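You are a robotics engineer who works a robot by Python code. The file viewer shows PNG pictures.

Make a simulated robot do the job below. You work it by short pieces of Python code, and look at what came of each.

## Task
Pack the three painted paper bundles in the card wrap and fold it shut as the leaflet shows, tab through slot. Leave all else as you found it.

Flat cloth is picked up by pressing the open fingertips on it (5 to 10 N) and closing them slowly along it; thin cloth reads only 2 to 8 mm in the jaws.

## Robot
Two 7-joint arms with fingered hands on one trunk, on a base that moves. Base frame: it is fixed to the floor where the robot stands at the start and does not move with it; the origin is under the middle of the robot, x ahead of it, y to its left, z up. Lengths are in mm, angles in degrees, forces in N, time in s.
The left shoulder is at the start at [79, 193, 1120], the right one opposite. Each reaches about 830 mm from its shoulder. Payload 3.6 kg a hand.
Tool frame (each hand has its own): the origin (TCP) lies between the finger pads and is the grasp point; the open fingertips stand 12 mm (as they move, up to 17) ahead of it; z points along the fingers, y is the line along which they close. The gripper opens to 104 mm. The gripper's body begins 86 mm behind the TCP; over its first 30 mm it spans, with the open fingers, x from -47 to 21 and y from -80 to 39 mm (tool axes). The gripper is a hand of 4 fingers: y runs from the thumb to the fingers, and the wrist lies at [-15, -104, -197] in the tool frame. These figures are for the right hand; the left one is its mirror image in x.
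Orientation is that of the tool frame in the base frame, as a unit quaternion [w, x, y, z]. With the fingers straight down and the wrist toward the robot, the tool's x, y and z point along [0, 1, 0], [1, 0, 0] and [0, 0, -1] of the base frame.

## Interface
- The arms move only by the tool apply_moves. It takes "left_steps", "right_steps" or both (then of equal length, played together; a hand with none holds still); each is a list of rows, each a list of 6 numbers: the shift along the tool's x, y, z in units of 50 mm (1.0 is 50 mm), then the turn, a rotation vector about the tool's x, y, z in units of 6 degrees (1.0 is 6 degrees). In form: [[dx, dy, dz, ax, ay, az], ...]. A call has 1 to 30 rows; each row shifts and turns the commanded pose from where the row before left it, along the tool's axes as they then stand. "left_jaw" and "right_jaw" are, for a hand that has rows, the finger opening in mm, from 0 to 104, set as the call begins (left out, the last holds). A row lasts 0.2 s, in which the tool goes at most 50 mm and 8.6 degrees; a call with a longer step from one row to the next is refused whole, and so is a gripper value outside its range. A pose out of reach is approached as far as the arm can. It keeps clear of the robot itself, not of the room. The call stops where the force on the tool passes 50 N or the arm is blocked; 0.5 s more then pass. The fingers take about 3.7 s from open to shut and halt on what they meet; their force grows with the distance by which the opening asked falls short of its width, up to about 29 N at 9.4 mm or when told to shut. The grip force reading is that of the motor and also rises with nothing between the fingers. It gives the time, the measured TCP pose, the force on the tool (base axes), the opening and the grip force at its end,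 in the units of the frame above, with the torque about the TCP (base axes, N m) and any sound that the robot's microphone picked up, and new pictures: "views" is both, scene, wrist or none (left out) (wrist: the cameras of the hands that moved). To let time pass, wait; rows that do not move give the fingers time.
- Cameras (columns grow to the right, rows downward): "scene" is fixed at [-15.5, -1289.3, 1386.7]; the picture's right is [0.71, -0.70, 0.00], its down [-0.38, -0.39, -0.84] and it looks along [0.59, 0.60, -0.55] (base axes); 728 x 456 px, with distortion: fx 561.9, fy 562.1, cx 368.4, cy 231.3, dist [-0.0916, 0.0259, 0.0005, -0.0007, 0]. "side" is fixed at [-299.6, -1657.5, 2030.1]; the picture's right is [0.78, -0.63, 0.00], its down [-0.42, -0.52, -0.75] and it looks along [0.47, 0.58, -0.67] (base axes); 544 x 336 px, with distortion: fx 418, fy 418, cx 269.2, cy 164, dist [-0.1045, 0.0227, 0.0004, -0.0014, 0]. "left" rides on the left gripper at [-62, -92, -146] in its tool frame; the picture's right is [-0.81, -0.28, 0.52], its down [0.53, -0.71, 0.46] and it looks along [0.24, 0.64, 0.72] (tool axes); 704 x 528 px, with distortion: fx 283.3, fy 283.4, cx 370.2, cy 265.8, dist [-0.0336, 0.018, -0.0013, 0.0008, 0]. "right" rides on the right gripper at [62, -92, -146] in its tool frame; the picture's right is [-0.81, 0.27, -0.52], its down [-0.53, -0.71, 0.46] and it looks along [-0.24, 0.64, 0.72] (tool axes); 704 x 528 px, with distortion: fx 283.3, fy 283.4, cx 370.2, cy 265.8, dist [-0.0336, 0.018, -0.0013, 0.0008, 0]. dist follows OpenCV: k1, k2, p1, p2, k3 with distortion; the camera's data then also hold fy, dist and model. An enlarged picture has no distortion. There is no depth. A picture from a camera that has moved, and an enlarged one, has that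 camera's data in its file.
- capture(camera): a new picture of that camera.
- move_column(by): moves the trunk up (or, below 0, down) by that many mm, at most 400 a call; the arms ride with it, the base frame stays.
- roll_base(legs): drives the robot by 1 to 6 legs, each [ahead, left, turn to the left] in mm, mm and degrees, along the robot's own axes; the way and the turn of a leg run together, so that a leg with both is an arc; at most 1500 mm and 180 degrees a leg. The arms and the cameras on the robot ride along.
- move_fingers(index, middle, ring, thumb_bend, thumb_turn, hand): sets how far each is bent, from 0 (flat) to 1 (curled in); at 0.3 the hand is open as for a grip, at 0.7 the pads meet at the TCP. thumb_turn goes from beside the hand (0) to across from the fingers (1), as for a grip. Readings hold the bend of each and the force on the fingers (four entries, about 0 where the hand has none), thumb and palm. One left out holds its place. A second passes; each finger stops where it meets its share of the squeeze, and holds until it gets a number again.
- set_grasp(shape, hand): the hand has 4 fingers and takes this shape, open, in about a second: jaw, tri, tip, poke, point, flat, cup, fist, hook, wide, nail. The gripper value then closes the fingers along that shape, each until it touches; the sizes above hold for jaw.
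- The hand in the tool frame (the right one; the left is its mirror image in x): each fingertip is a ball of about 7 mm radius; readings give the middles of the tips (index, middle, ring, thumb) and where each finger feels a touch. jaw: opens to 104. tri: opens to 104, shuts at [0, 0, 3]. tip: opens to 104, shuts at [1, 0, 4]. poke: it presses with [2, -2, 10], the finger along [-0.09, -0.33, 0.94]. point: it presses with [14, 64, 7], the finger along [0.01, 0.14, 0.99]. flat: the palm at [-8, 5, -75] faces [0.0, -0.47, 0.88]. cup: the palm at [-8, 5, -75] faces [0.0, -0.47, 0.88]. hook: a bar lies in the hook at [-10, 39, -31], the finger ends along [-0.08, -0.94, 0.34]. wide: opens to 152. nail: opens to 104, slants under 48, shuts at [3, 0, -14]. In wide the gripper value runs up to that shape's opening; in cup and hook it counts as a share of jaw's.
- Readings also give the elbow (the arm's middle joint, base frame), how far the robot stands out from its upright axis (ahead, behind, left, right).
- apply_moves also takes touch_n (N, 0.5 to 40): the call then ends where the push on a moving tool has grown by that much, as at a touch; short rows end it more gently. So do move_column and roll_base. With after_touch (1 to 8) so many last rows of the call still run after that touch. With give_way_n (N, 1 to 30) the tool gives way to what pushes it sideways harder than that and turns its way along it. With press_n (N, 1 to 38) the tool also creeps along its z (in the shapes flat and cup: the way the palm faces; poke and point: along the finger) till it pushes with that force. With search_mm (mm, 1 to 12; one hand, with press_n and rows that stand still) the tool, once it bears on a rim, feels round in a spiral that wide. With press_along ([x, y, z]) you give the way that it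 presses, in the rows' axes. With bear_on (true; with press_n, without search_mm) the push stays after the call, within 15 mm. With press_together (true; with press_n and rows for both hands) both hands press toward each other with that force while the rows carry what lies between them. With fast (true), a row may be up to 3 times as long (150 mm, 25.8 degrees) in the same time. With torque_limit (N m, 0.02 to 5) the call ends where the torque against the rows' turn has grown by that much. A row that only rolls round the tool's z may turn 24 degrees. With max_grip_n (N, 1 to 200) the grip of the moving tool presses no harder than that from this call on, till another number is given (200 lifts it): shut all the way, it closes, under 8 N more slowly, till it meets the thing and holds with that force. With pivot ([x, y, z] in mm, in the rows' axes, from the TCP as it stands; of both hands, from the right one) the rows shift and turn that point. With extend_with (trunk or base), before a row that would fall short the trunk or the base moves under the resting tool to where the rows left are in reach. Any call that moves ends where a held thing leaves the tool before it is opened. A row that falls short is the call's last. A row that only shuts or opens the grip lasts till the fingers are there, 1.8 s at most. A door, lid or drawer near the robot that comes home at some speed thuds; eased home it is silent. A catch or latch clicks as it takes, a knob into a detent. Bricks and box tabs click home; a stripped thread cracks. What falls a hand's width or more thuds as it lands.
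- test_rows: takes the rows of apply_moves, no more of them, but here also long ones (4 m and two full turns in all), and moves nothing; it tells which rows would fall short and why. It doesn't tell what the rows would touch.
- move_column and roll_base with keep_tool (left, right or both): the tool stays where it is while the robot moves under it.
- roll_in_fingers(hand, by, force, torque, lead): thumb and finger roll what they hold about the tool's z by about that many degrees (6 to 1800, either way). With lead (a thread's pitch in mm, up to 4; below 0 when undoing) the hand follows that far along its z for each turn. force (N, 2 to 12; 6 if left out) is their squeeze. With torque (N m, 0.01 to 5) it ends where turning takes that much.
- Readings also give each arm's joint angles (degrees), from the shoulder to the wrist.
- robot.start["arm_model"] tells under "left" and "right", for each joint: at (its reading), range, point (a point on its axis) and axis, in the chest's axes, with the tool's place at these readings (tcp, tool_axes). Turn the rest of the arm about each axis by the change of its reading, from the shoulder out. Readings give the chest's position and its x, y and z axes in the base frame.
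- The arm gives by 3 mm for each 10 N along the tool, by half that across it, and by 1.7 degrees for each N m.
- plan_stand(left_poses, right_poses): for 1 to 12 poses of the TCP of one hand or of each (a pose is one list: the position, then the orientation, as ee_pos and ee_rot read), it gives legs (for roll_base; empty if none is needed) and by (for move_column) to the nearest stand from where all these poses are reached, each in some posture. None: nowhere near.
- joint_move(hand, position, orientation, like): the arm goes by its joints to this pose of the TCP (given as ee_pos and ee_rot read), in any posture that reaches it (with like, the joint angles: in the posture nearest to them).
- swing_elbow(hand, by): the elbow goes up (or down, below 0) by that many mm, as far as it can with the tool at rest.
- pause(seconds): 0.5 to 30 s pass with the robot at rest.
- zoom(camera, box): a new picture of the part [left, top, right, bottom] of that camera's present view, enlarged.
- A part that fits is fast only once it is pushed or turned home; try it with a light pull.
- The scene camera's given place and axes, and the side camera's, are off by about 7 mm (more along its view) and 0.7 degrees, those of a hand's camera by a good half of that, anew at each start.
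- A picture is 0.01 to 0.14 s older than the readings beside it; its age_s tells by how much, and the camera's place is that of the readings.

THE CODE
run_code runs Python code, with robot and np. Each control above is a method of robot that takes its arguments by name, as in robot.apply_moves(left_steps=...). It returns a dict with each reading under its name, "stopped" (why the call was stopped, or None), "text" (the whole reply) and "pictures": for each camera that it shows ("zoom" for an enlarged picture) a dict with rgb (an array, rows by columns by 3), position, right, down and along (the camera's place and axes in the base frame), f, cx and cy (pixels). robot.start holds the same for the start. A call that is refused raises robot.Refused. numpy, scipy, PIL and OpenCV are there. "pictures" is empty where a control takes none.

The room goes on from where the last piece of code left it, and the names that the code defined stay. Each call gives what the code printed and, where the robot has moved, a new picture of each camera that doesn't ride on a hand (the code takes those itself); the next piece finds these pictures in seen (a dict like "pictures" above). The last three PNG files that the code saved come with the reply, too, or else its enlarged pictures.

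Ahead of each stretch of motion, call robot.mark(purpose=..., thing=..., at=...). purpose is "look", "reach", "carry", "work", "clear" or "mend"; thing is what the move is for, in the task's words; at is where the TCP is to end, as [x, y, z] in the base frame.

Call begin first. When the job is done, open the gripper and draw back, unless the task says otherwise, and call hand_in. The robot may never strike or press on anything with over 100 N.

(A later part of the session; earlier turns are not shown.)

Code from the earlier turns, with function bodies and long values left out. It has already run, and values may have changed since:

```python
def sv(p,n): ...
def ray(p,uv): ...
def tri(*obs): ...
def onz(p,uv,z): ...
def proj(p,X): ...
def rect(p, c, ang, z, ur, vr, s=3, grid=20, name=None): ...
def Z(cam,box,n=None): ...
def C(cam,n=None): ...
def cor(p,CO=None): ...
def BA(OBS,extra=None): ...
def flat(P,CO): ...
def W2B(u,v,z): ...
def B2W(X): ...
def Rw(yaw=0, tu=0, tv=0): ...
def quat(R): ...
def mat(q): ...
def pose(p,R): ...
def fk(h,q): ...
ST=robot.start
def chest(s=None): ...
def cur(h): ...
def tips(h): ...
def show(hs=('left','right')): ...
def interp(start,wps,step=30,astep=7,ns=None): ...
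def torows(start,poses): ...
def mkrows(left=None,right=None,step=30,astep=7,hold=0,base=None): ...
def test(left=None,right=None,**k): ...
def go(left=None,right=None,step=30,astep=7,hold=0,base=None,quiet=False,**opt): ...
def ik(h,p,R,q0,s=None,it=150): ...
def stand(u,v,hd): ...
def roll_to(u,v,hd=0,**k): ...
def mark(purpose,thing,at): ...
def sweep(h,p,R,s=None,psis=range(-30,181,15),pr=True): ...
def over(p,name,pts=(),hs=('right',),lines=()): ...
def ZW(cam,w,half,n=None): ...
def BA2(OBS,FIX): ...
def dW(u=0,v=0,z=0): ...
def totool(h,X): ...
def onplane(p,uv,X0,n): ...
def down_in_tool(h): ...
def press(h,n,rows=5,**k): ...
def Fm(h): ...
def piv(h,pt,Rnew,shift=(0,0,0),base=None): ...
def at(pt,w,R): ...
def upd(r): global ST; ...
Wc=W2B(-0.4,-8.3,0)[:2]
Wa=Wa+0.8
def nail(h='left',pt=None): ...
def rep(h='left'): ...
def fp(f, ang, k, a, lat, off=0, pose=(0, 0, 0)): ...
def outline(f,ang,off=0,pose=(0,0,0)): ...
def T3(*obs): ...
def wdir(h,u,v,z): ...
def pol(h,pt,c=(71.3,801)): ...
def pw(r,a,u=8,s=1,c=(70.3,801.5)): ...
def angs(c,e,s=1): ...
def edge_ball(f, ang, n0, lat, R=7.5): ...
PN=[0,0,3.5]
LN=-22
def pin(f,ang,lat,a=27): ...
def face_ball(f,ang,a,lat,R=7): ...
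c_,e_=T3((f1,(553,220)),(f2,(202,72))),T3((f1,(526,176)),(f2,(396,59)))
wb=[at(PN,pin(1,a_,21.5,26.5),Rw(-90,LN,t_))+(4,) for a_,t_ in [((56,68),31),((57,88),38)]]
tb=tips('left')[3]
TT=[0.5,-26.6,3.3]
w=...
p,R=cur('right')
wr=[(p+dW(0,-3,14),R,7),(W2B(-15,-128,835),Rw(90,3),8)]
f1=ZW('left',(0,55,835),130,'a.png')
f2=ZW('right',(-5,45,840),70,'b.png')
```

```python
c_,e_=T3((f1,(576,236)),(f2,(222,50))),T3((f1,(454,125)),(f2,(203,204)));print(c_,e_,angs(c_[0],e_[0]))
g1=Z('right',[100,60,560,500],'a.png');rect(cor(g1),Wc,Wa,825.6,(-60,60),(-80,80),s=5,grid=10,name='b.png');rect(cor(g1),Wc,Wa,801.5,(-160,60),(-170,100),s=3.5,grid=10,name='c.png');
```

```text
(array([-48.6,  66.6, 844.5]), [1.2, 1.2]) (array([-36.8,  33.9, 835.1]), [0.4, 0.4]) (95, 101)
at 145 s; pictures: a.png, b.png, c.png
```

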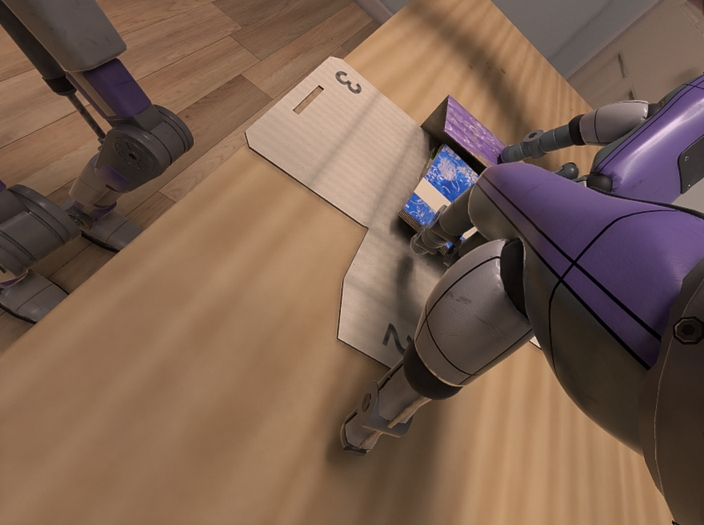

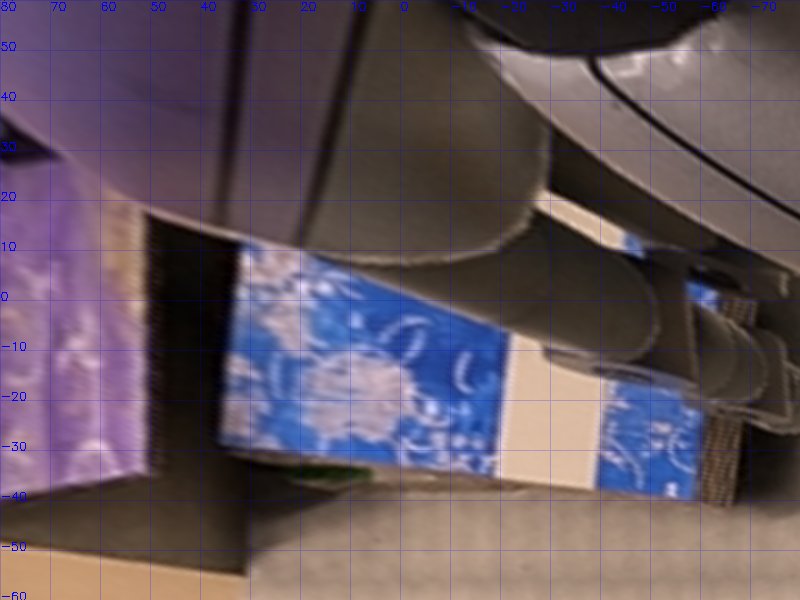

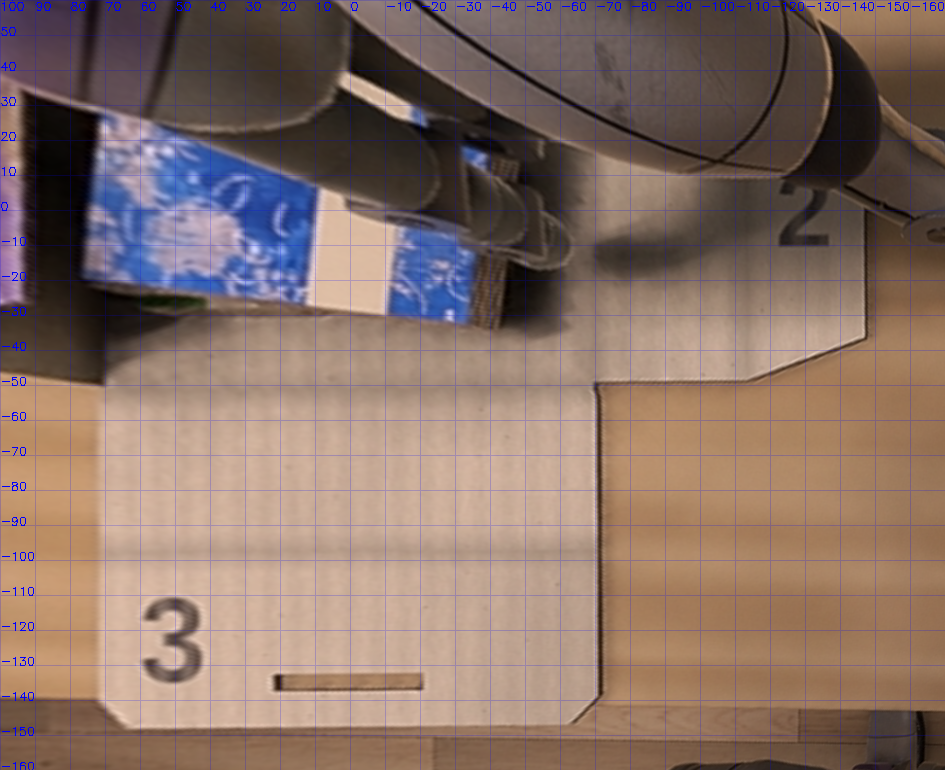

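```python
ZW('left',(-5,-45,815),70,'a.png');ZW('right',(-15,-58,815),35,'b.png');print(tips('right'))
```

```text
[[ -15.9  -73.2  825.8]
 [  -9.  -131.2  877.6]
 [   6.7 -134.6  886.2]
 [ -15.3 -187.3  829.6]]
at 145 s; pictures: a.png, b.png
```

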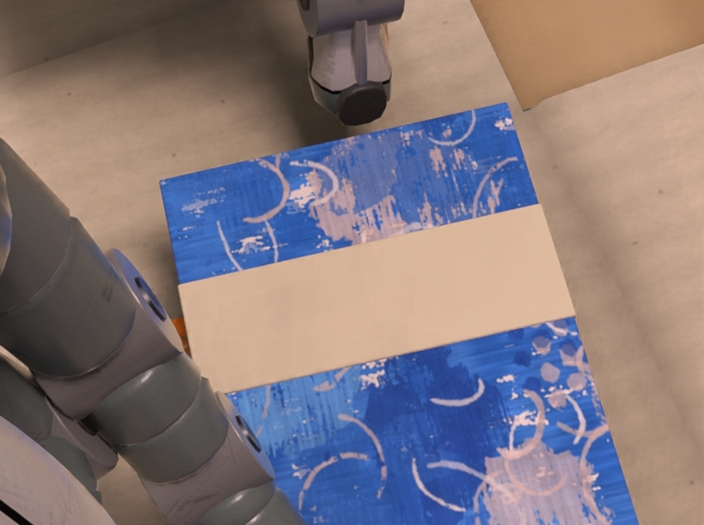

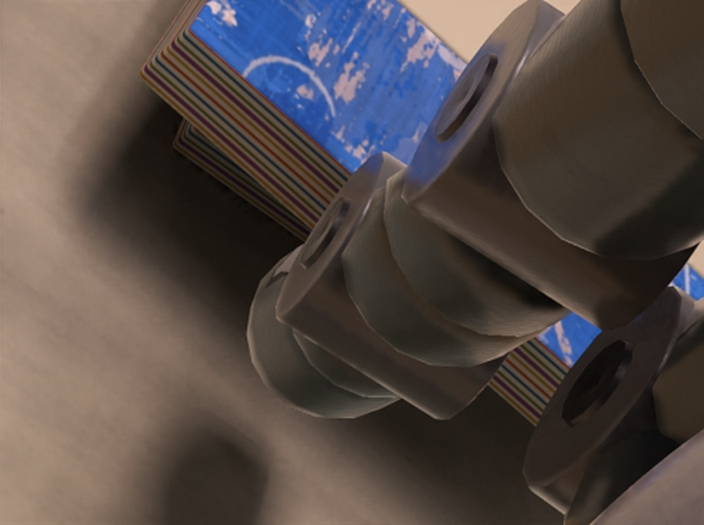

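```python
RI=np.array(ST['right_fingertips'][0]);R=cur('right')[1];TT=np.array(ST['left_fingertips'][3]);tb=tips('left')[3]
mark('mend','blue painted paper bundle',at(RI,(2,-55,826),R)[0])
wr=[at(RI,(-4,-74.5,826),R)+(4,),at(RI,(3,-55,826),R)+(3,)]
wl=[at(TT,tb+[0,0.5,1.5],Rw(-94,LN,17))+(0.6,)]
go(wl,wr);rep()
ZW('left',(-5,-15,815),110,'a.png');g1=Z('right',[300,120,460,280],'b.png');rect(cor(g1),Wc,Wa,825.6,(-60,60),(-80,80),s=5,grid=10,name='b.png');
```

```text
t 147.6 stopped: None {}
left W [ 21.8  23.6 848.1] F [-0.2 -0.6  1.4] w 32.9 gf 0.0 ff [0.0, 0.0, 0.1, 0.0, 1.5, 0.1] q [107.  21. -79.  75. 104. -86. -30.] elb [ -78.  286. 1046.]
right W [   3.2 -110.2  829.1] F [-0.3  1.3 -0.1] w 104.0 gf 0.0 ff [0.0, 0.0, 0.0, 0.0, 0.0, 0.1] q [ 68.  39. -34. 108.  80. -87. -46.] elb [-210. -368.  928.]
tips [[18.7, 1.2, 838.1], [22.4, 48.4, 851.9]] nail [ 19.1  44.6 843.3] 
tool tips [-0.1, 24.4, 3.9] [0.3, -24.9, 3.1] touch [None, None, None, [6.2, -27.0, 12.1]] [[24.6, 53.1, 842.3]] 
FL [-0.19 -0.55  1.4 ] FR [-0.26  1.27 -0.1 ]
at 148 s; pictures: scene, side, a.png, b.png
```

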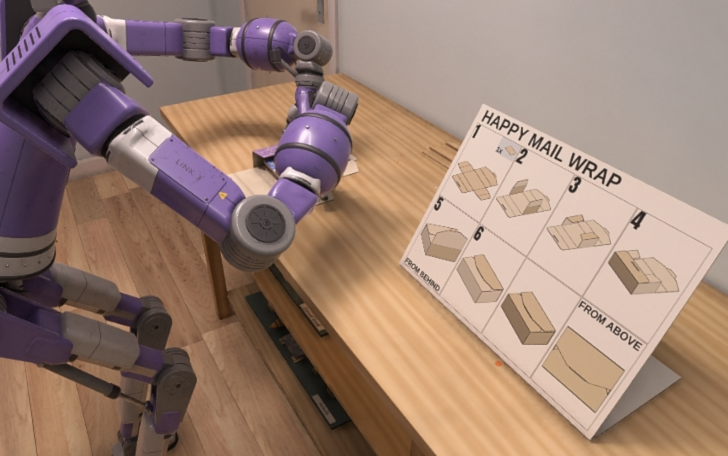

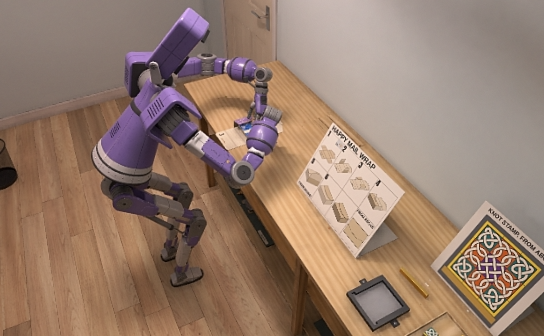

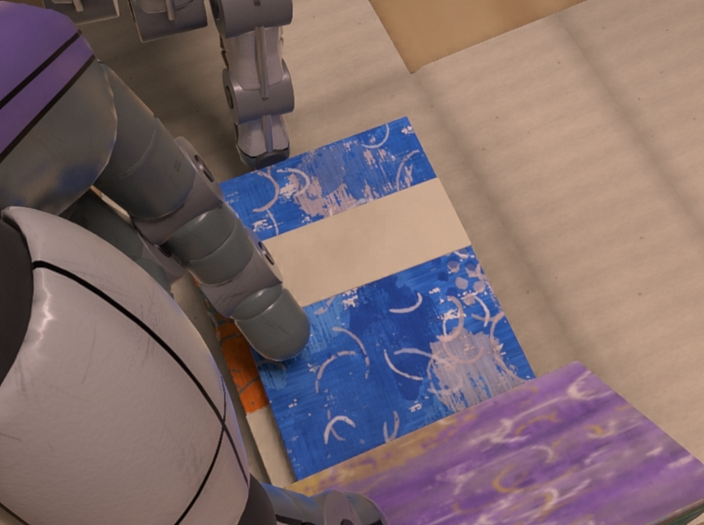

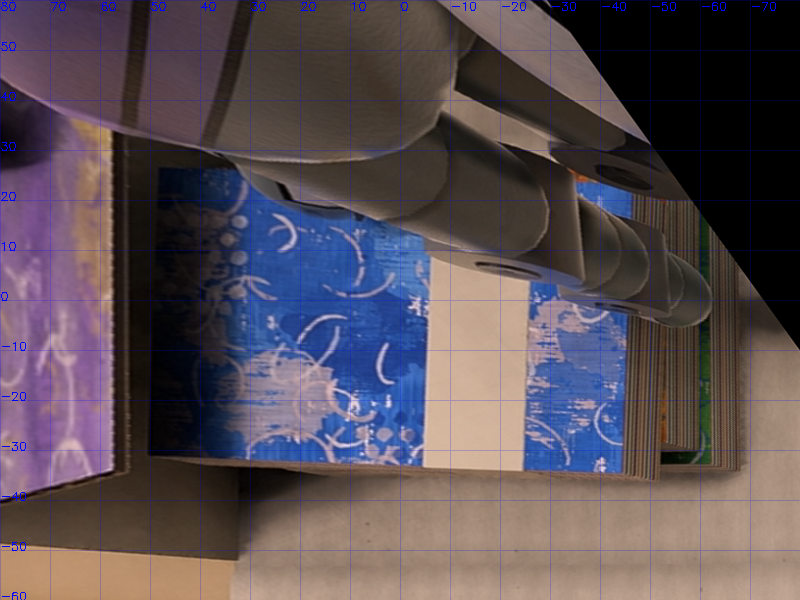

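```python
mark('reach','card wrap, flap 2',W2B(-5,-130,795))
NR=[0,-21.8,-7.0];Rn2=Rw(90,0,3.5)
TT=np.array(ST['left_fingertips'][3]);tb=tips('left')[3]
p,R=cur('right')
go([at(TT,tb+[0,0.5,0.8],Rw(-104,LN,16))+(1,)],[(p+dW(-5,-18,0),Rn2,6)],astep=4,quiet=True)
upd(robot.set_grasp(shape='nail',hand='right'))
go(None,[at(NR,(-5,-153,826),Rn2)+(2,)],right_jaw=39,hold=5);rep('right');rep('left')
```

```text
t 152.2 stopped: None {}
right W [  -4.7 -131.4  820.8] F [ 0.3 -1.  -0.5] w 40.3 gf 0.1 ff [0.0, 0.1, 0.0, 0.0, 0.0, 0.0] q [ 64.  42. -30. 105.  87. -86. -52.] elb [-230. -379.  929.]
tips [[-6.7, -105.8, 836.2], [-5.6, -159.7, 833.7]] nail [  -5.7 -153.   826.2] 
tool tips [2.0, 26.5, -13.7] [1.1, -27.4, -14.7] touch [] [] 
FL [0.09 0.14 1.04] FR [ 0.22 -0.01 -0.26]
tips [[11.1, 2.0, 844.0], [23.0, 48.5, 853.3]] nail [ 18.6  44.6 845.2] 
tool tips [-0.1, 24.4, 3.9] [0.4, -24.5, 3.1] touch [None, None, None, [6.2, -27.0, 11.2]] [[25.7, 52.2, 844.1]] 
FL [0.09 0.14 1.04] FR [ 0.22 -0.01 -0.26]
at 152 s; pictures: scene, side
```

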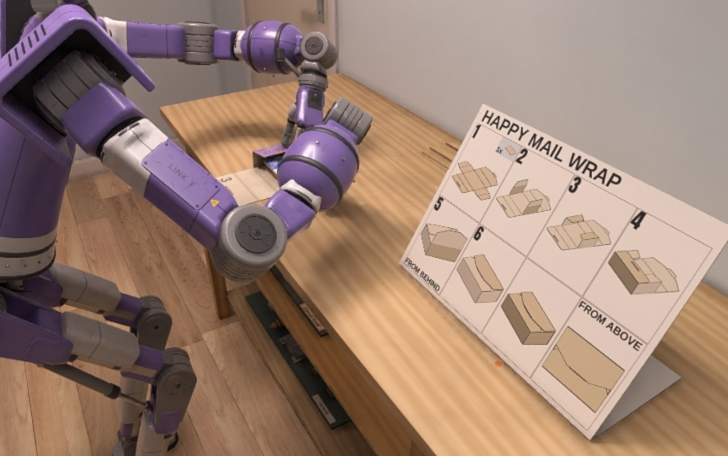

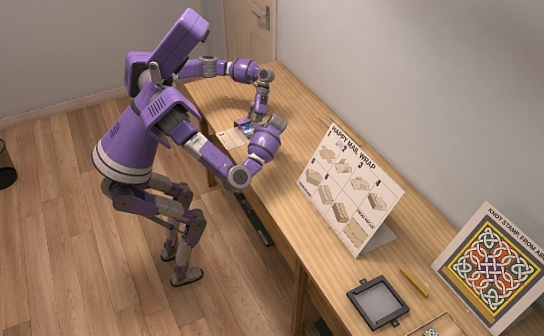

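```python
TT=np.array(ST['left_fingertips'][3]);tb=tips('left')[3]
go([at(TT,tb+[0,0,0.5],Rw(-104,LN,27))+(1,)],[at(NR,(-5,-153,807),Rn2)+(5,)],astep=3,quiet=True);rep('left')
press('left',11,rows=7,bear_on=True);rep('left')
g1=Z('right',[220,200,460,470],'a.png');rect(cor(g1),Wc,Wa,801.5,(-70,20),(-170,-60),s=6,grid=10,name='b.png');ZW('side',(0,0,830),30,'c.png');
```

```text
tips [[11.5, 6.0, 834.7], [23.0, 50.1, 852.6]] nail [ 18.7  47.7 843.8] 
tool tips [-0.1, 24.4, 3.9] [0.4, -24.5, 3.1] touch [None, None, None, [6.0, -27.2, 11.5]] [[25.5, 55.8, 844.2]] 
FL [-0.61 -0.02 -0.1 ] FR [-0.35 -0.28  0.5 ]
t 155.6 stopped: None {}
left W [ 17.9  23.  844.7] F [-1.9 -1.  11.7] w 28.9 gf 0.0 ff [10.8, 0.1, 0.0, 0.0, 1.5, 0.1] q [108.  14. -81.  66. 104. -95. -37.] elb [ -71.  244. 1048.]
mean [-0.44 -1.53  8.4 ]
tips [[12.4, 4.8, 833.9], [21.4, 46.8, 850.6]] nail [ 17.1  44.4 841.9] 
tool tips [0.7, 21.6, 3.6] [-0.7, -24.5, 3.6] touch [[5.3, 21.8, 10.9], None, None, [6.0, -27.0, 12.8]] [[13.7, 7.4, 825.7], [24.5, 52.5, 840.9]] 
FL [-0.44 -1.53  8.4 ] FR [ 0.13 -0.22  0.  ]
at 156 s; pictures: scene, side, a.png, b.png, c.png
```

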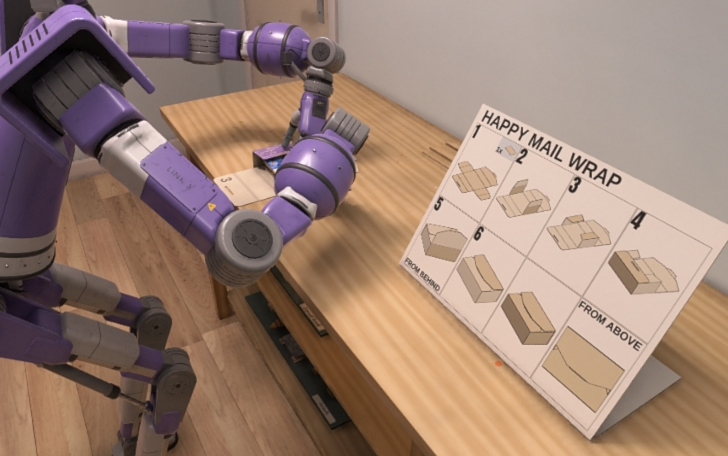

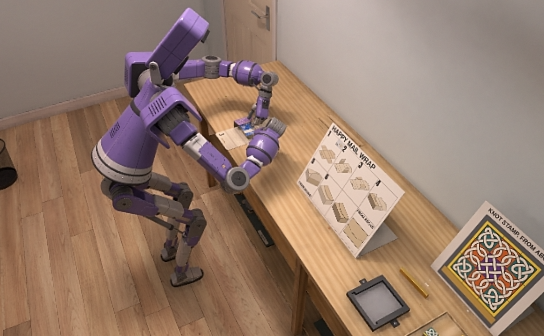

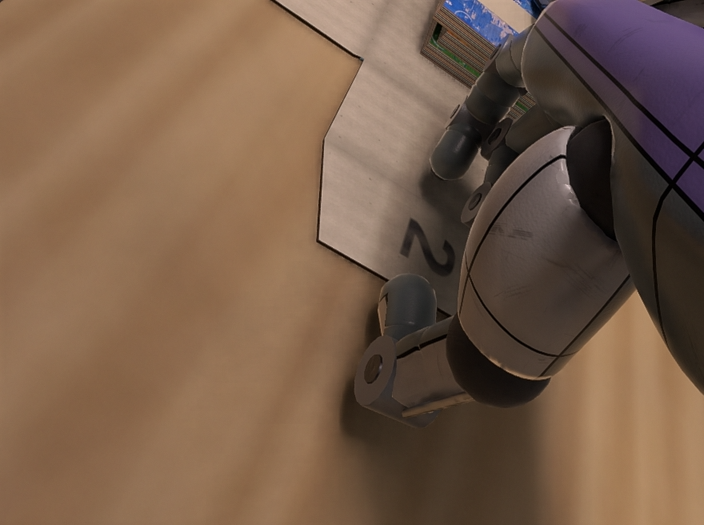

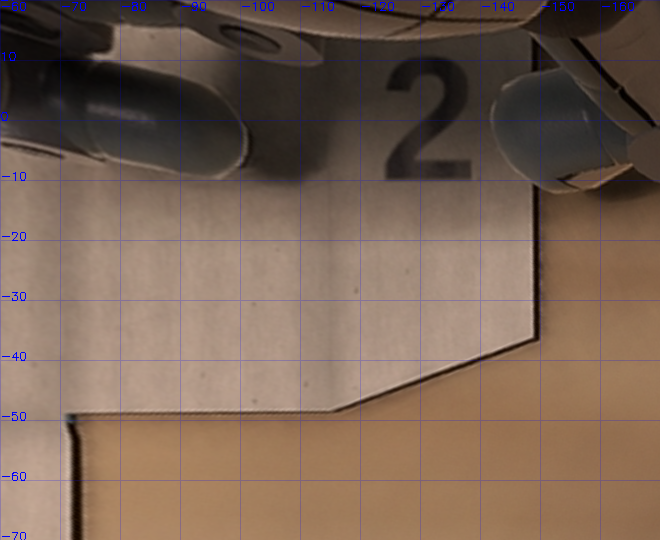

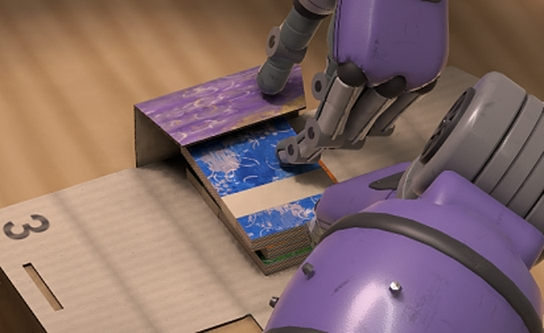

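```python
mark('work','card wrap, flap 2',W2B(-5,-100,850))
r=go(None,[at(NR,(-5,-153,797),Rw(90,0,3))+(2,)],touch_n=2)
press('right',3,rows=3);rep('right')
n=nail('right');p,R=cur('right')
r=go(None,[(p+dW(0,-146.3-n[1],0),R,1.3)],hold=3,press_n=3);rep('right')
ZW('right',(-15,-145,805),60,'a.png');ZW('left',(0,-140,810),30,'b.png');
```

```text
t 157.2 stopped: stopped in row 5 (right hand): the force on the tool changed by as much as was asked; the commanded pose now lies on the row's line, as far along as the tool got {}
right W [  -5.8 -129.8  794.9] F [ 0.5 -1.  -0.5] w 40.1 gf 0.0 ff [0.0, 0.0, 0.0, 0.1, 0.0, 0.0] q [ 62.  42. -31. 104.  84. -83. -54.] elb [-238. -379.  919.]
t 158.2 stopped: None {}
right W [  -5.4 -129.6  794.5] F [-1.  -0.7  4.3] w 40.3 gf 0.1 ff [0.1, 0.0, 0.0, 0.0, 3.9, 0.1] q [ 62.  41. -31. 103.  85. -84. -55.] elb [-238. -378.  920.]
mean [-0.01 -0.48  2.67]
tips [[-7.5, -104.0, 809.8], [-6.5, -157.2, 808.8]] nail [  -6.5 -150.6  801.3] 
tool tips [2.0, 26.5, -13.7] [1.3, -26.7, -15.9] touch [None, None, None, [-1.6, -29.4, -7.4]] [[-3.6, -159.4, 800.1]] 
FL [ 0.13  1.58 11.03] FR [-0.01 -0.48  2.67]
t 159.8 stopped: None {}
right W [  -5.4 -124.9  793.6] F [ 0.6 -1.5  1. ] w 40.4 gf 0.0 ff [0.1, 0.1, 0.1, 0.0, 3.1, 0.0] q [ 62.  41. -31. 104.  84. -84. -54.] elb [-235. -374.  915.]
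tips [[-7.5, -99.3, 808.8], [-5.8, -153.0, 806.5]] nail [  -5.8 -146.4  799. ] 
tool tips [2.0, 26.5, -13.7] [0.4, -27.3, -14.5] touch [None, None, None, [-2.5, -26.1, -7.0]] [[-2.9, -151.4, 799.1]] 
FL [-0.07  1.87 11.16] FR [ 0.11 -0.98  1.81]
at 160 s; pictures: scene, side, a.png, b.png
```

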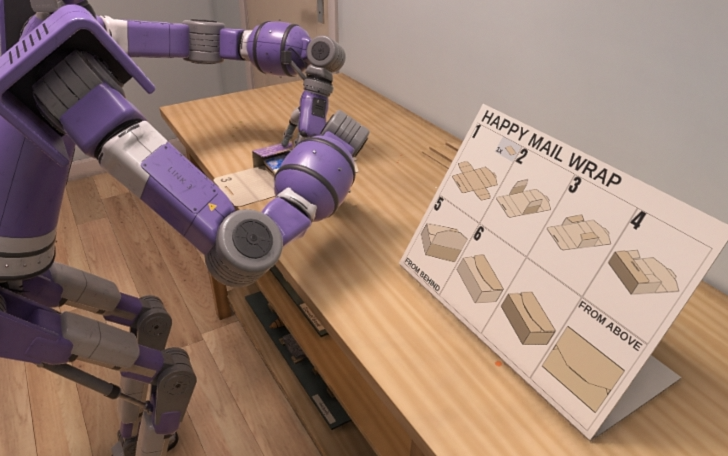

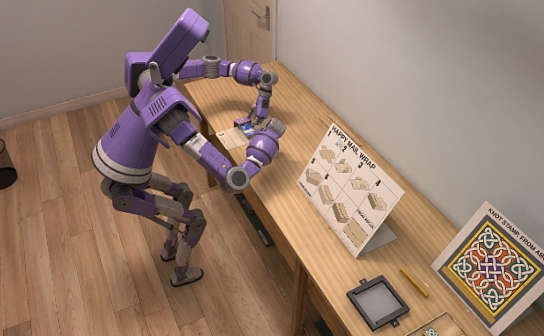

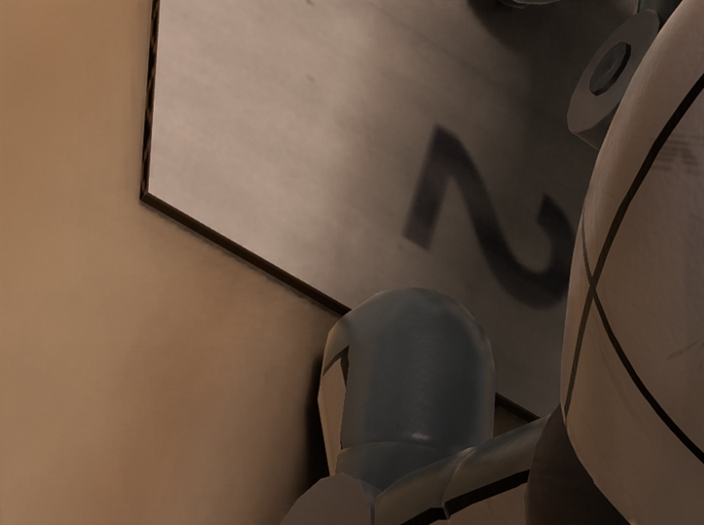

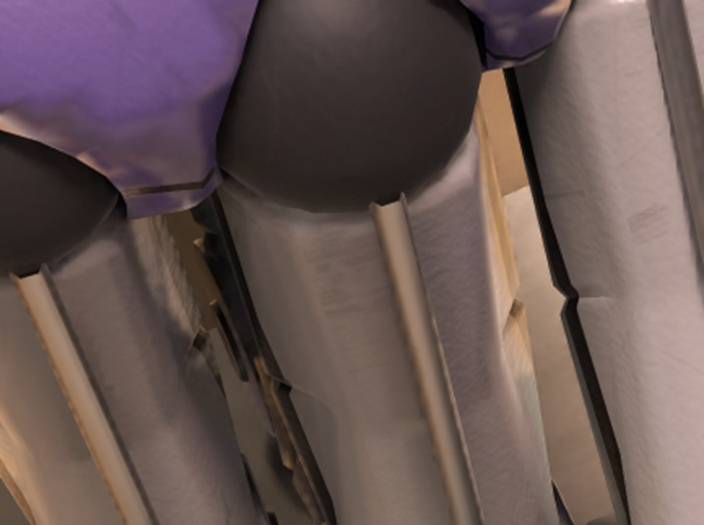

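```python
NR=[-1,-21.5,-7.2]
r=go(None,[piv('right',NR,Rw(90,0,2),(0,2.2,0))+(0.8,)],hold=3,press_n=3);rep('right')
if Fm('right')[1]<-2.5:
    w=[piv('right',NR,Rw(90,0,2+18*s),(0,1.45*s*s,14.5*s)) for s in np.linspace(0,1,10)[1:]]
    test(None,w)
    r=go(None,w,hold=2,press_n=5,press_along=[0,float(np.cos(.17)),float(np.sin(.17))]);rep('right')
ZW('right',(-15,-135,812),90,'a.png');
```

```text
t 161.5 stopped: None {}
right W [  -4.6 -124.9  794.5] F [ 0.4 -5.1  4.8] w 39.3 gf 0.2 ff [4.1, 0.1, 0.0, 0.0, 4.3, 0.1] q [ 63.  40. -32. 104.  83. -84. -53.] elb [-231. -372.  920.]
tips [[-5.8, -99.4, 809.5], [-7.2, -153.2, 808.4]] nail [  -7.2 -146.7  800.8] 
tool tips [1.1, 26.0, -14.1] [2.7, -27.8, -14.9] touch [[5.3, 22.3, -5.7], None, None, [-1.5, -23.6, -7.2]] [[-10.0, -102.8, 801.0], [-3.0, -148.7, 800.9]] 
FL [ 0.77  1.93 11.08] FR [ 0.38 -4.94  3.61]
9 rows: every row is in reach
right fingertips at the last pose, as now bent (base frame): [[592.0, -476.0, 837.0], [594.0, -517.0, 857.0], [608.0, -525.0, 864.0], [580.0, -525.0, 819.0]]
t 164.4 stopped: None {}
right W [  -5.3 -120.3  814.5] F [-0.4  0.2 -0.1] w 38.5 gf 0.0 ff [0.0, 0.1, 0.1, 0.1, 0.1, 0.1] q [ 56.  41. -22. 100.  98. -80. -64.] elb [-258. -378.  907.]
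tips [[-6.2, -99.9, 837.2], [-6.5, -149.9, 820.5]] nail [  -6.4 -141.4  815.2] 
tool tips [1.0, 26.9, -14.4] [1.0, -25.8, -15.7] touch [] [] 
FL [-0.55  2.07  9.8 ] FR [-0.94 -3.34  0.59]
at 164 s; pictures: scene, side, a.png
```

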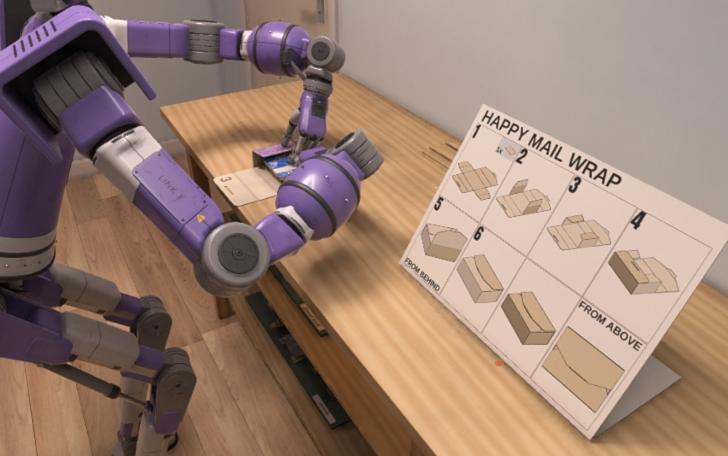

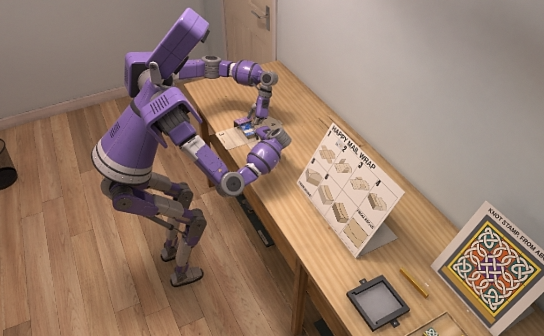

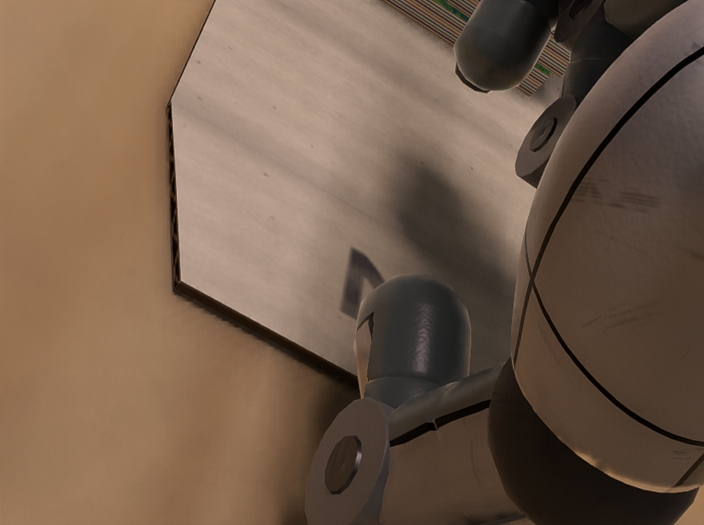

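```python
mark('mend','card wrap, flap 2',W2B(-5,-125,795))
g1=Z('right',[220,200,460,470]);rect(cor(g1),Wc,Wa,801.5,(-70,20),(-170,-60),s=6,grid=10,name='b.png')
Rn2=Rw(90,0,2.3)
r=go(None,[at(NR,(-5,-150,810),Rw(90,0,9))+(6,),at(NR,(-5,-152.5,805),Rn2)+(4,),at(NR,(-5,-152.5,797),Rn2)+(2,)],touch_n=2,astep=5)
press('right',3,rows=3);rep('right')
n=nail('right');p,R=cur('right')
r=go(None,[(p+dW(0,-145.0-n[1],0),R,1.4)],hold=3,press_n=3);rep('right')
ZW('right',(-15,-145,805),60,'a.png');
```

```text
t 166.9 stopped: stopped in row 10 (right hand): the force on the tool changed by as much as was asked; the commanded pose now lies on the row's line, as far along as the tool got {}
right W [  -6.2 -130.1  794.5] F [ 0.3 -0.8 -0.5] w 39.0 gf 0.1 ff [0.1, 0.0, 0.0, 0.1, 0.0, 0.0] q [ 62.  42. -31. 104.  84. -84. -54.] elb [-237. -379.  924.]
t 168.1 stopped: None {}
right W [  -5.8 -130.4  794.1] F [-1.1  1.2  3.3] w 38.8 gf 0.2 ff [1.7, 0.1, 0.0, 0.0, 1.9, 0.0] q [ 62.  42. -31. 104.  84. -84. -54.] elb [-237. -379.  924.]
mean [-0.66  0.44  2.18]
tips [[-6.7, -104.2, 809.8], [-6.0, -158.4, 808.1]] nail [  -6.  -151.8  800.5] 
tool tips [1.0, 26.9, -14.4] [0.1, -27.3, -15.3] touch [[4.9, 23.2, -7.4], None, None, [-1.4, -28.7, -7.0]] [[-10.6, -107.6, 802.6], [-4.5, -159.4, 799.7]] 
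FL [ 0.14  1.73 11.75] FR [-0.66  0.44  2.18]
t 170.0 stopped: None {}
right W [  -5.8 -124.5  795.3] F [-0.6 -1.   1.8] w 40.3 gf 0.1 ff [2.5, 0.0, 0.1, 0.0, 0.5, 0.0] q [ 62.  41. -32. 104.  84. -84. -53.] elb [-234. -375.  919.]
tips [[-6.7, -98.3, 811.0], [-8.1, -152.6, 809.4]] nail [  -8.1 -146.   801.8] 
tool tips [1.0, 26.9, -14.4] [2.3, -27.4, -15.5] touch [[4.9, 22.9, -6.3], None, None, [-2.0, -22.3, -7.8]] [[-10.6, -101.9, 802.7], [-3.8, -147.2, 802.0]] 
FL [-0.24  1.61 10.98] FR [ 0.11 -1.55  3.04]
at 170 s; pictures: scene, side, b.png, a.png
```

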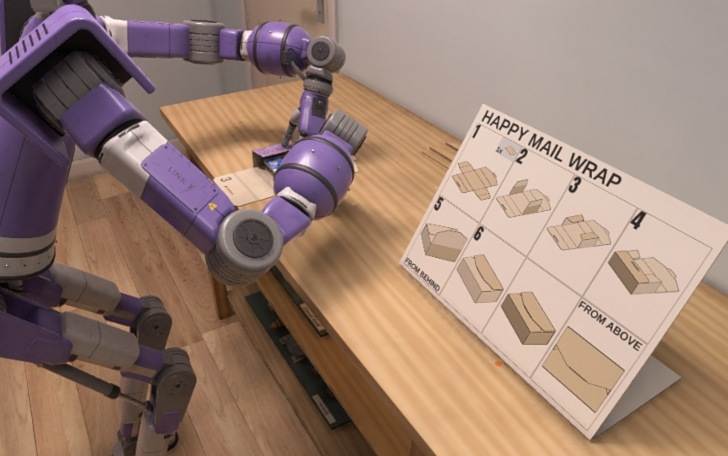

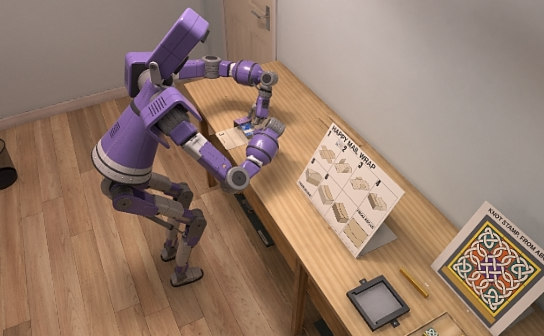

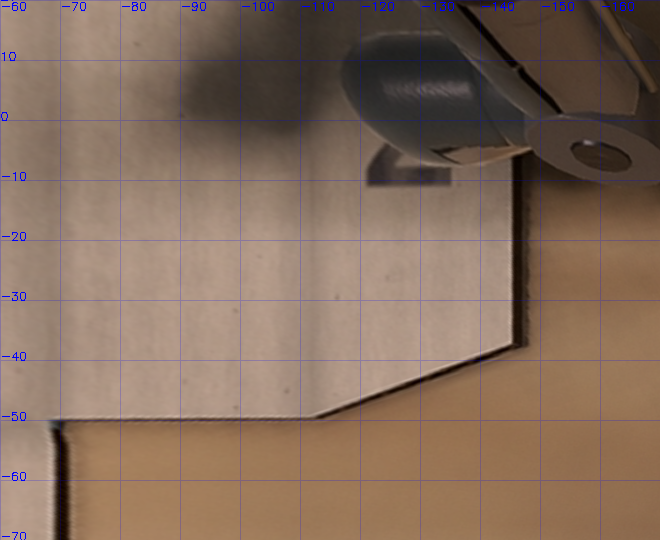

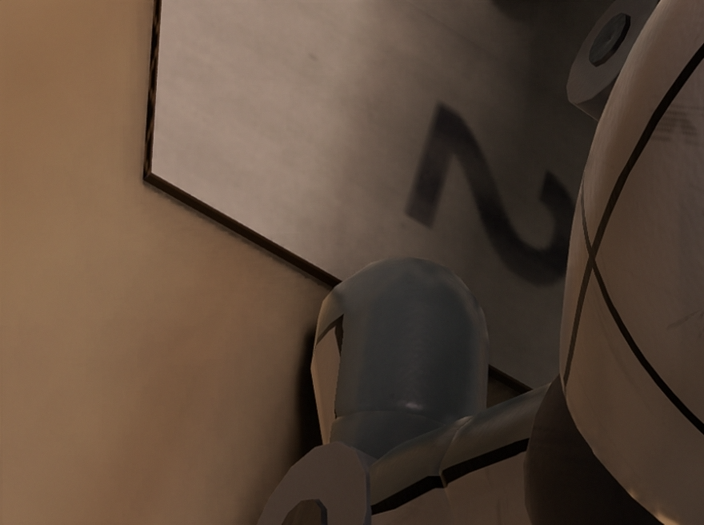

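```python
NR=[-2,-22,-7.4]
r=go(None,[piv('right',NR,Rw(90,0,4.3),(0,-0.6,-1.2))+(0.5,),piv('right',NR,Rw(90,0,4.3),(0,2.3,-1.2))+(0.8,)],hold=2,press_n=3.5);rep('right')
ZW('right',(-15,-145,805),60,'a.png');
w=[piv('right',NR,Rw(90,0,5),(0,0.3,6))+(2,),piv('right',NR,Rw(88,23,6),(0,0.4,7.5)),piv('right',NR,Rw(66,23,8),(0,0.5,8))]
test(None,w,astep=4);sweep('right',*w[-1],psis=(30,45,60));
```

```text
t 172.1 stopped: None {}
right W [  -5.2 -122.5  795.5] F [ 0.  -4.1  2.8] w 40.7 gf 0.1 ff [0.0, 0.0, 0.1, 0.0, 5.9, 0.0] q [ 62.  41. -31. 104.  84. -83. -53.] elb [-239. -373.  916.]
tips [[-6.7, -96.3, 811.6], [-7.5, -150.9, 809.2]] nail [  -7.5 -144.2  801.7] 
tool tips [1.7, 27.2, -14.3] [2.3, -27.4, -15.5] touch [None, None, None, [-1.0, -26.1, -7.2]] [[-4.3, -149.0, 801.0]] 
FL [ 0.15  1.62 10.43] FR [-0.52 -4.38  3.8 ]
16 rows: every row is in reach
right fingertips at the last pose, as now bent (base frame): [[606.0, -477.0, 826.0], [584.0, -510.0, 851.0], [591.0, -522.0, 862.0], [576.0, -520.0, 811.0]]
d 330
30 [-349. -318.  838.] [[33, 26, -3, 125, 58, -71, -49], [33, 26, -3, 125, -122, 71, 131]]
45 [-342. -373.  874.] [[35, 39, -12, 125, 60, -59, -41], [35, 39, -12, 125, -120, 59, 139]]
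60 [-328. -417.  920.] [[40, 51, -24, 125, 61, -47, -33], [40, 51, -24, 125, -119, 47, 147]]
at 172 s; pictures: scene, side, a.png
```

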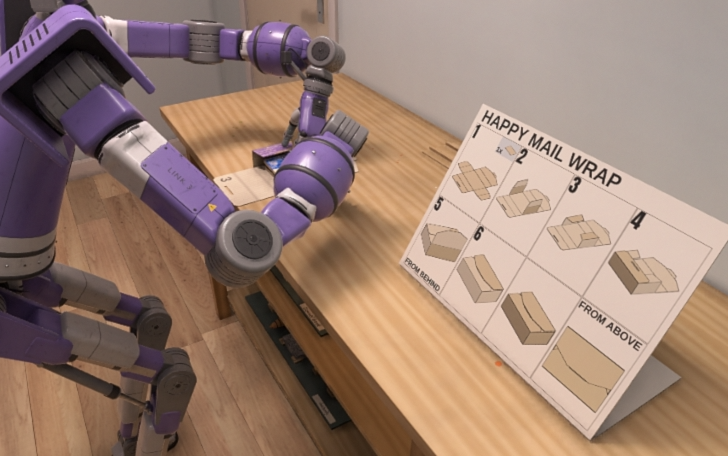

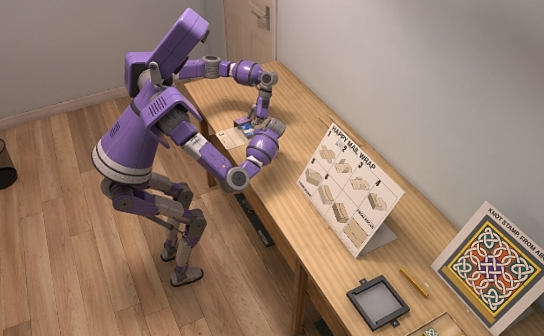

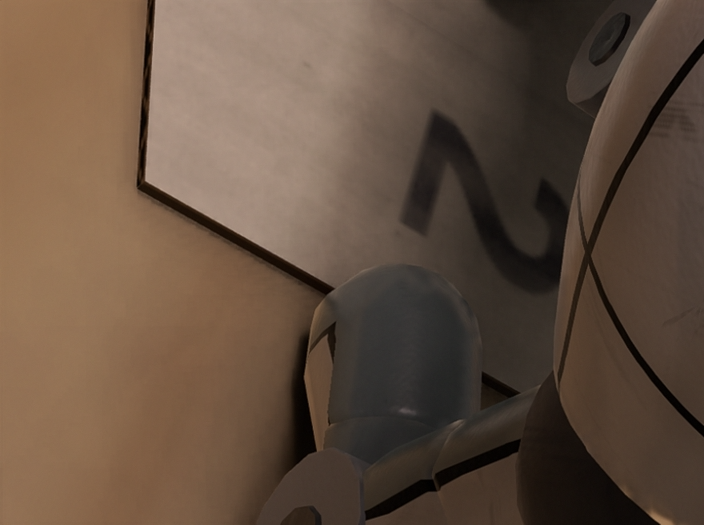

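```python
mark('work','card wrap, flap 2',W2B(-15,-100,850))
def seq(h,pt,keys,n):
    out=[];
    for (k0,k1,m) in zip(keys[:-1],keys[1:],n):
        for s in np.linspace(0,1,m+1)[1:]:
            k=np.array(k0)*(1-s)+np.array(k1)*s;out.append(piv(h,pt,Rw(*k[:3]),k[3:]))
    return out
w=seq('right',NR,[(90,0,4.3,0,0,0),(90,4,5,0,0.4,6),(84,22,6,0,0.6,7.5),(66,23,9,0,0.8,8)],[2,4,4])
r=go(None,w,press_n=4,press_along=[0.2,0.98,0.05]);rep('right')
ZW('right',(-15,-142,810),70,'a.png');ZW('side',(-5,-140,815),16,'b.png');ZW('scene',(-5,-140,815),22,'c.png');
```

```text
t 174.6 stopped: None {}
right W [   4.9 -124.5  806. ] F [-0.2 -5.1 -0.5] w 39.3 gf 0.1 ff [0.0, 0.1, 0.0, 0.0, 7.3, 0.0] q [ 36.  44. -16. 124.  64. -53. -40.] elb [-338. -394.  891.]
tips [[7.9, -101.9, 826.6], [-11.6, -150.3, 811.4]] nail [  -6.3 -143.7  806. ] 
tool tips [1.7, 27.2, -14.3] [0.9, -27.2, -15.1] touch [None, None, None, [4.4, -21.8, -11.0]] [[-11.0, -143.4, 808.3]] 
FL [ 0.61  4.   11.8 ] FR [-0.17 -5.14 -0.5 ]
at 175 s; pictures: scene, side, a.png, b.png, c.png
```

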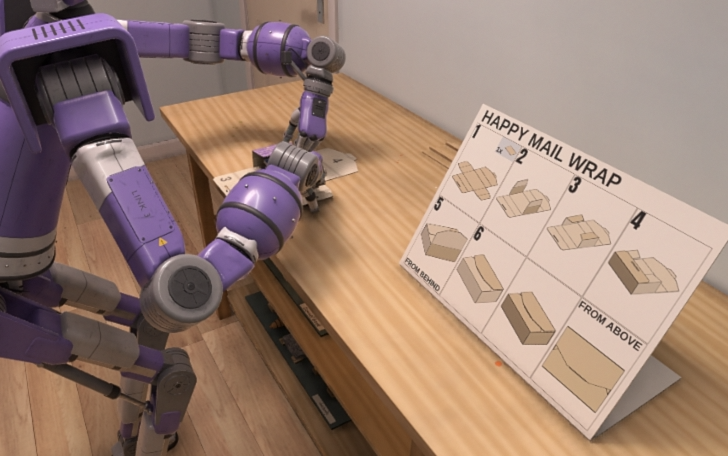

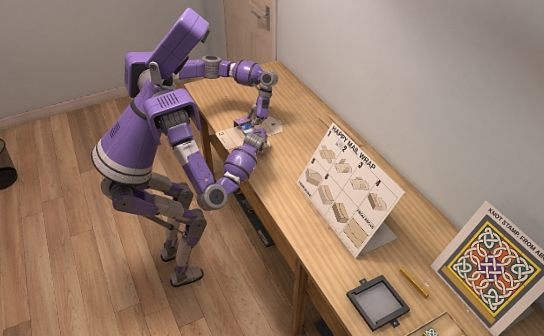

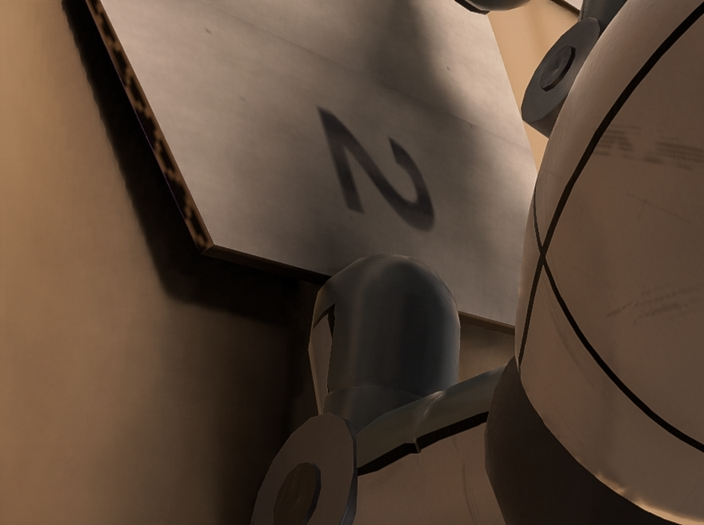

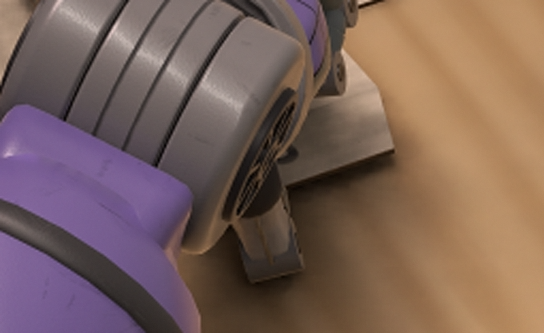

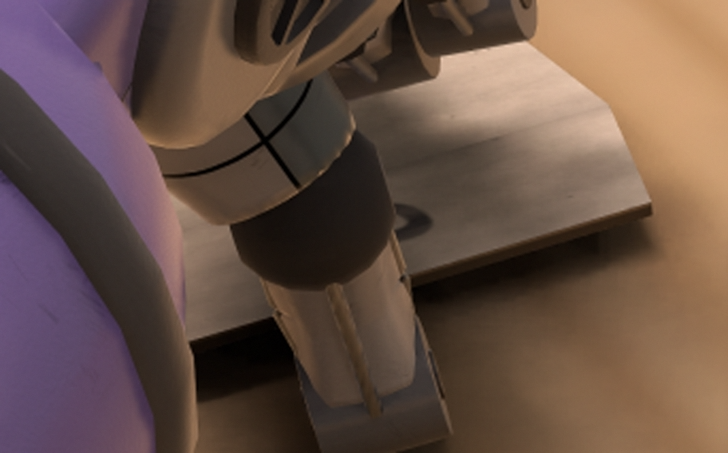

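```python
TR=[0.9,-27.2,-15.1];tb=tips('right')[3];vb=-66.4
def e2(r,a): return np.array([0,vb-r*np.cos(np.radians(a)),801.5+r*np.sin(np.radians(a))])
off0=tb-e2(77.3,5.05);print(off0)
w=[]
for a_ in np.arange(10,51,5):
    s=(a_-5)/45;w.append(at(TR,e2(77.3-0.6*s,a_)+off0+s*np.array([0,-0.4,-1.3]),Rw(66,23,9+11*s)))
go(None,w,hold=2);rep('right')
f2=ZW('right',(-15,-105,845),100,'a.png');f3=ZW('side',(-5,-60,835),28,'b.png');f4=ZW('scene',(-5,-60,835),50,'c.png');
```

```text
[-11.6         -6.90005842   3.09566338]
t 177.5 stopped: None {}
right W [  6.1 -95.1 863.5] F [ 0.3 -1.2 -0.6] w 41.3 gf 0.1 ff [0.0, 0.1, 0.0, 0.0, 0.4, 0.0] q [ 38.  43. -13. 128.  70. -52. -34.] elb [-334. -390.  888.]
tips [[9.3, -77.0, 888.2], [-12.3, -119.8, 862.8]] nail [  -6.9 -112.4  858.9] 
tool tips [1.7, 27.2, -14.3] [3.1, -27.1, -14.5] touch [None, None, None, [6.6, -21.7, -13.1]] [[-12.7, -113.3, 863.4]] 
FL [-0.07  2.99 11.92] FR [-0.36 -0.67 -0.03]
at 178 s; pictures: scene, side, a.png, b.png, c.png
```

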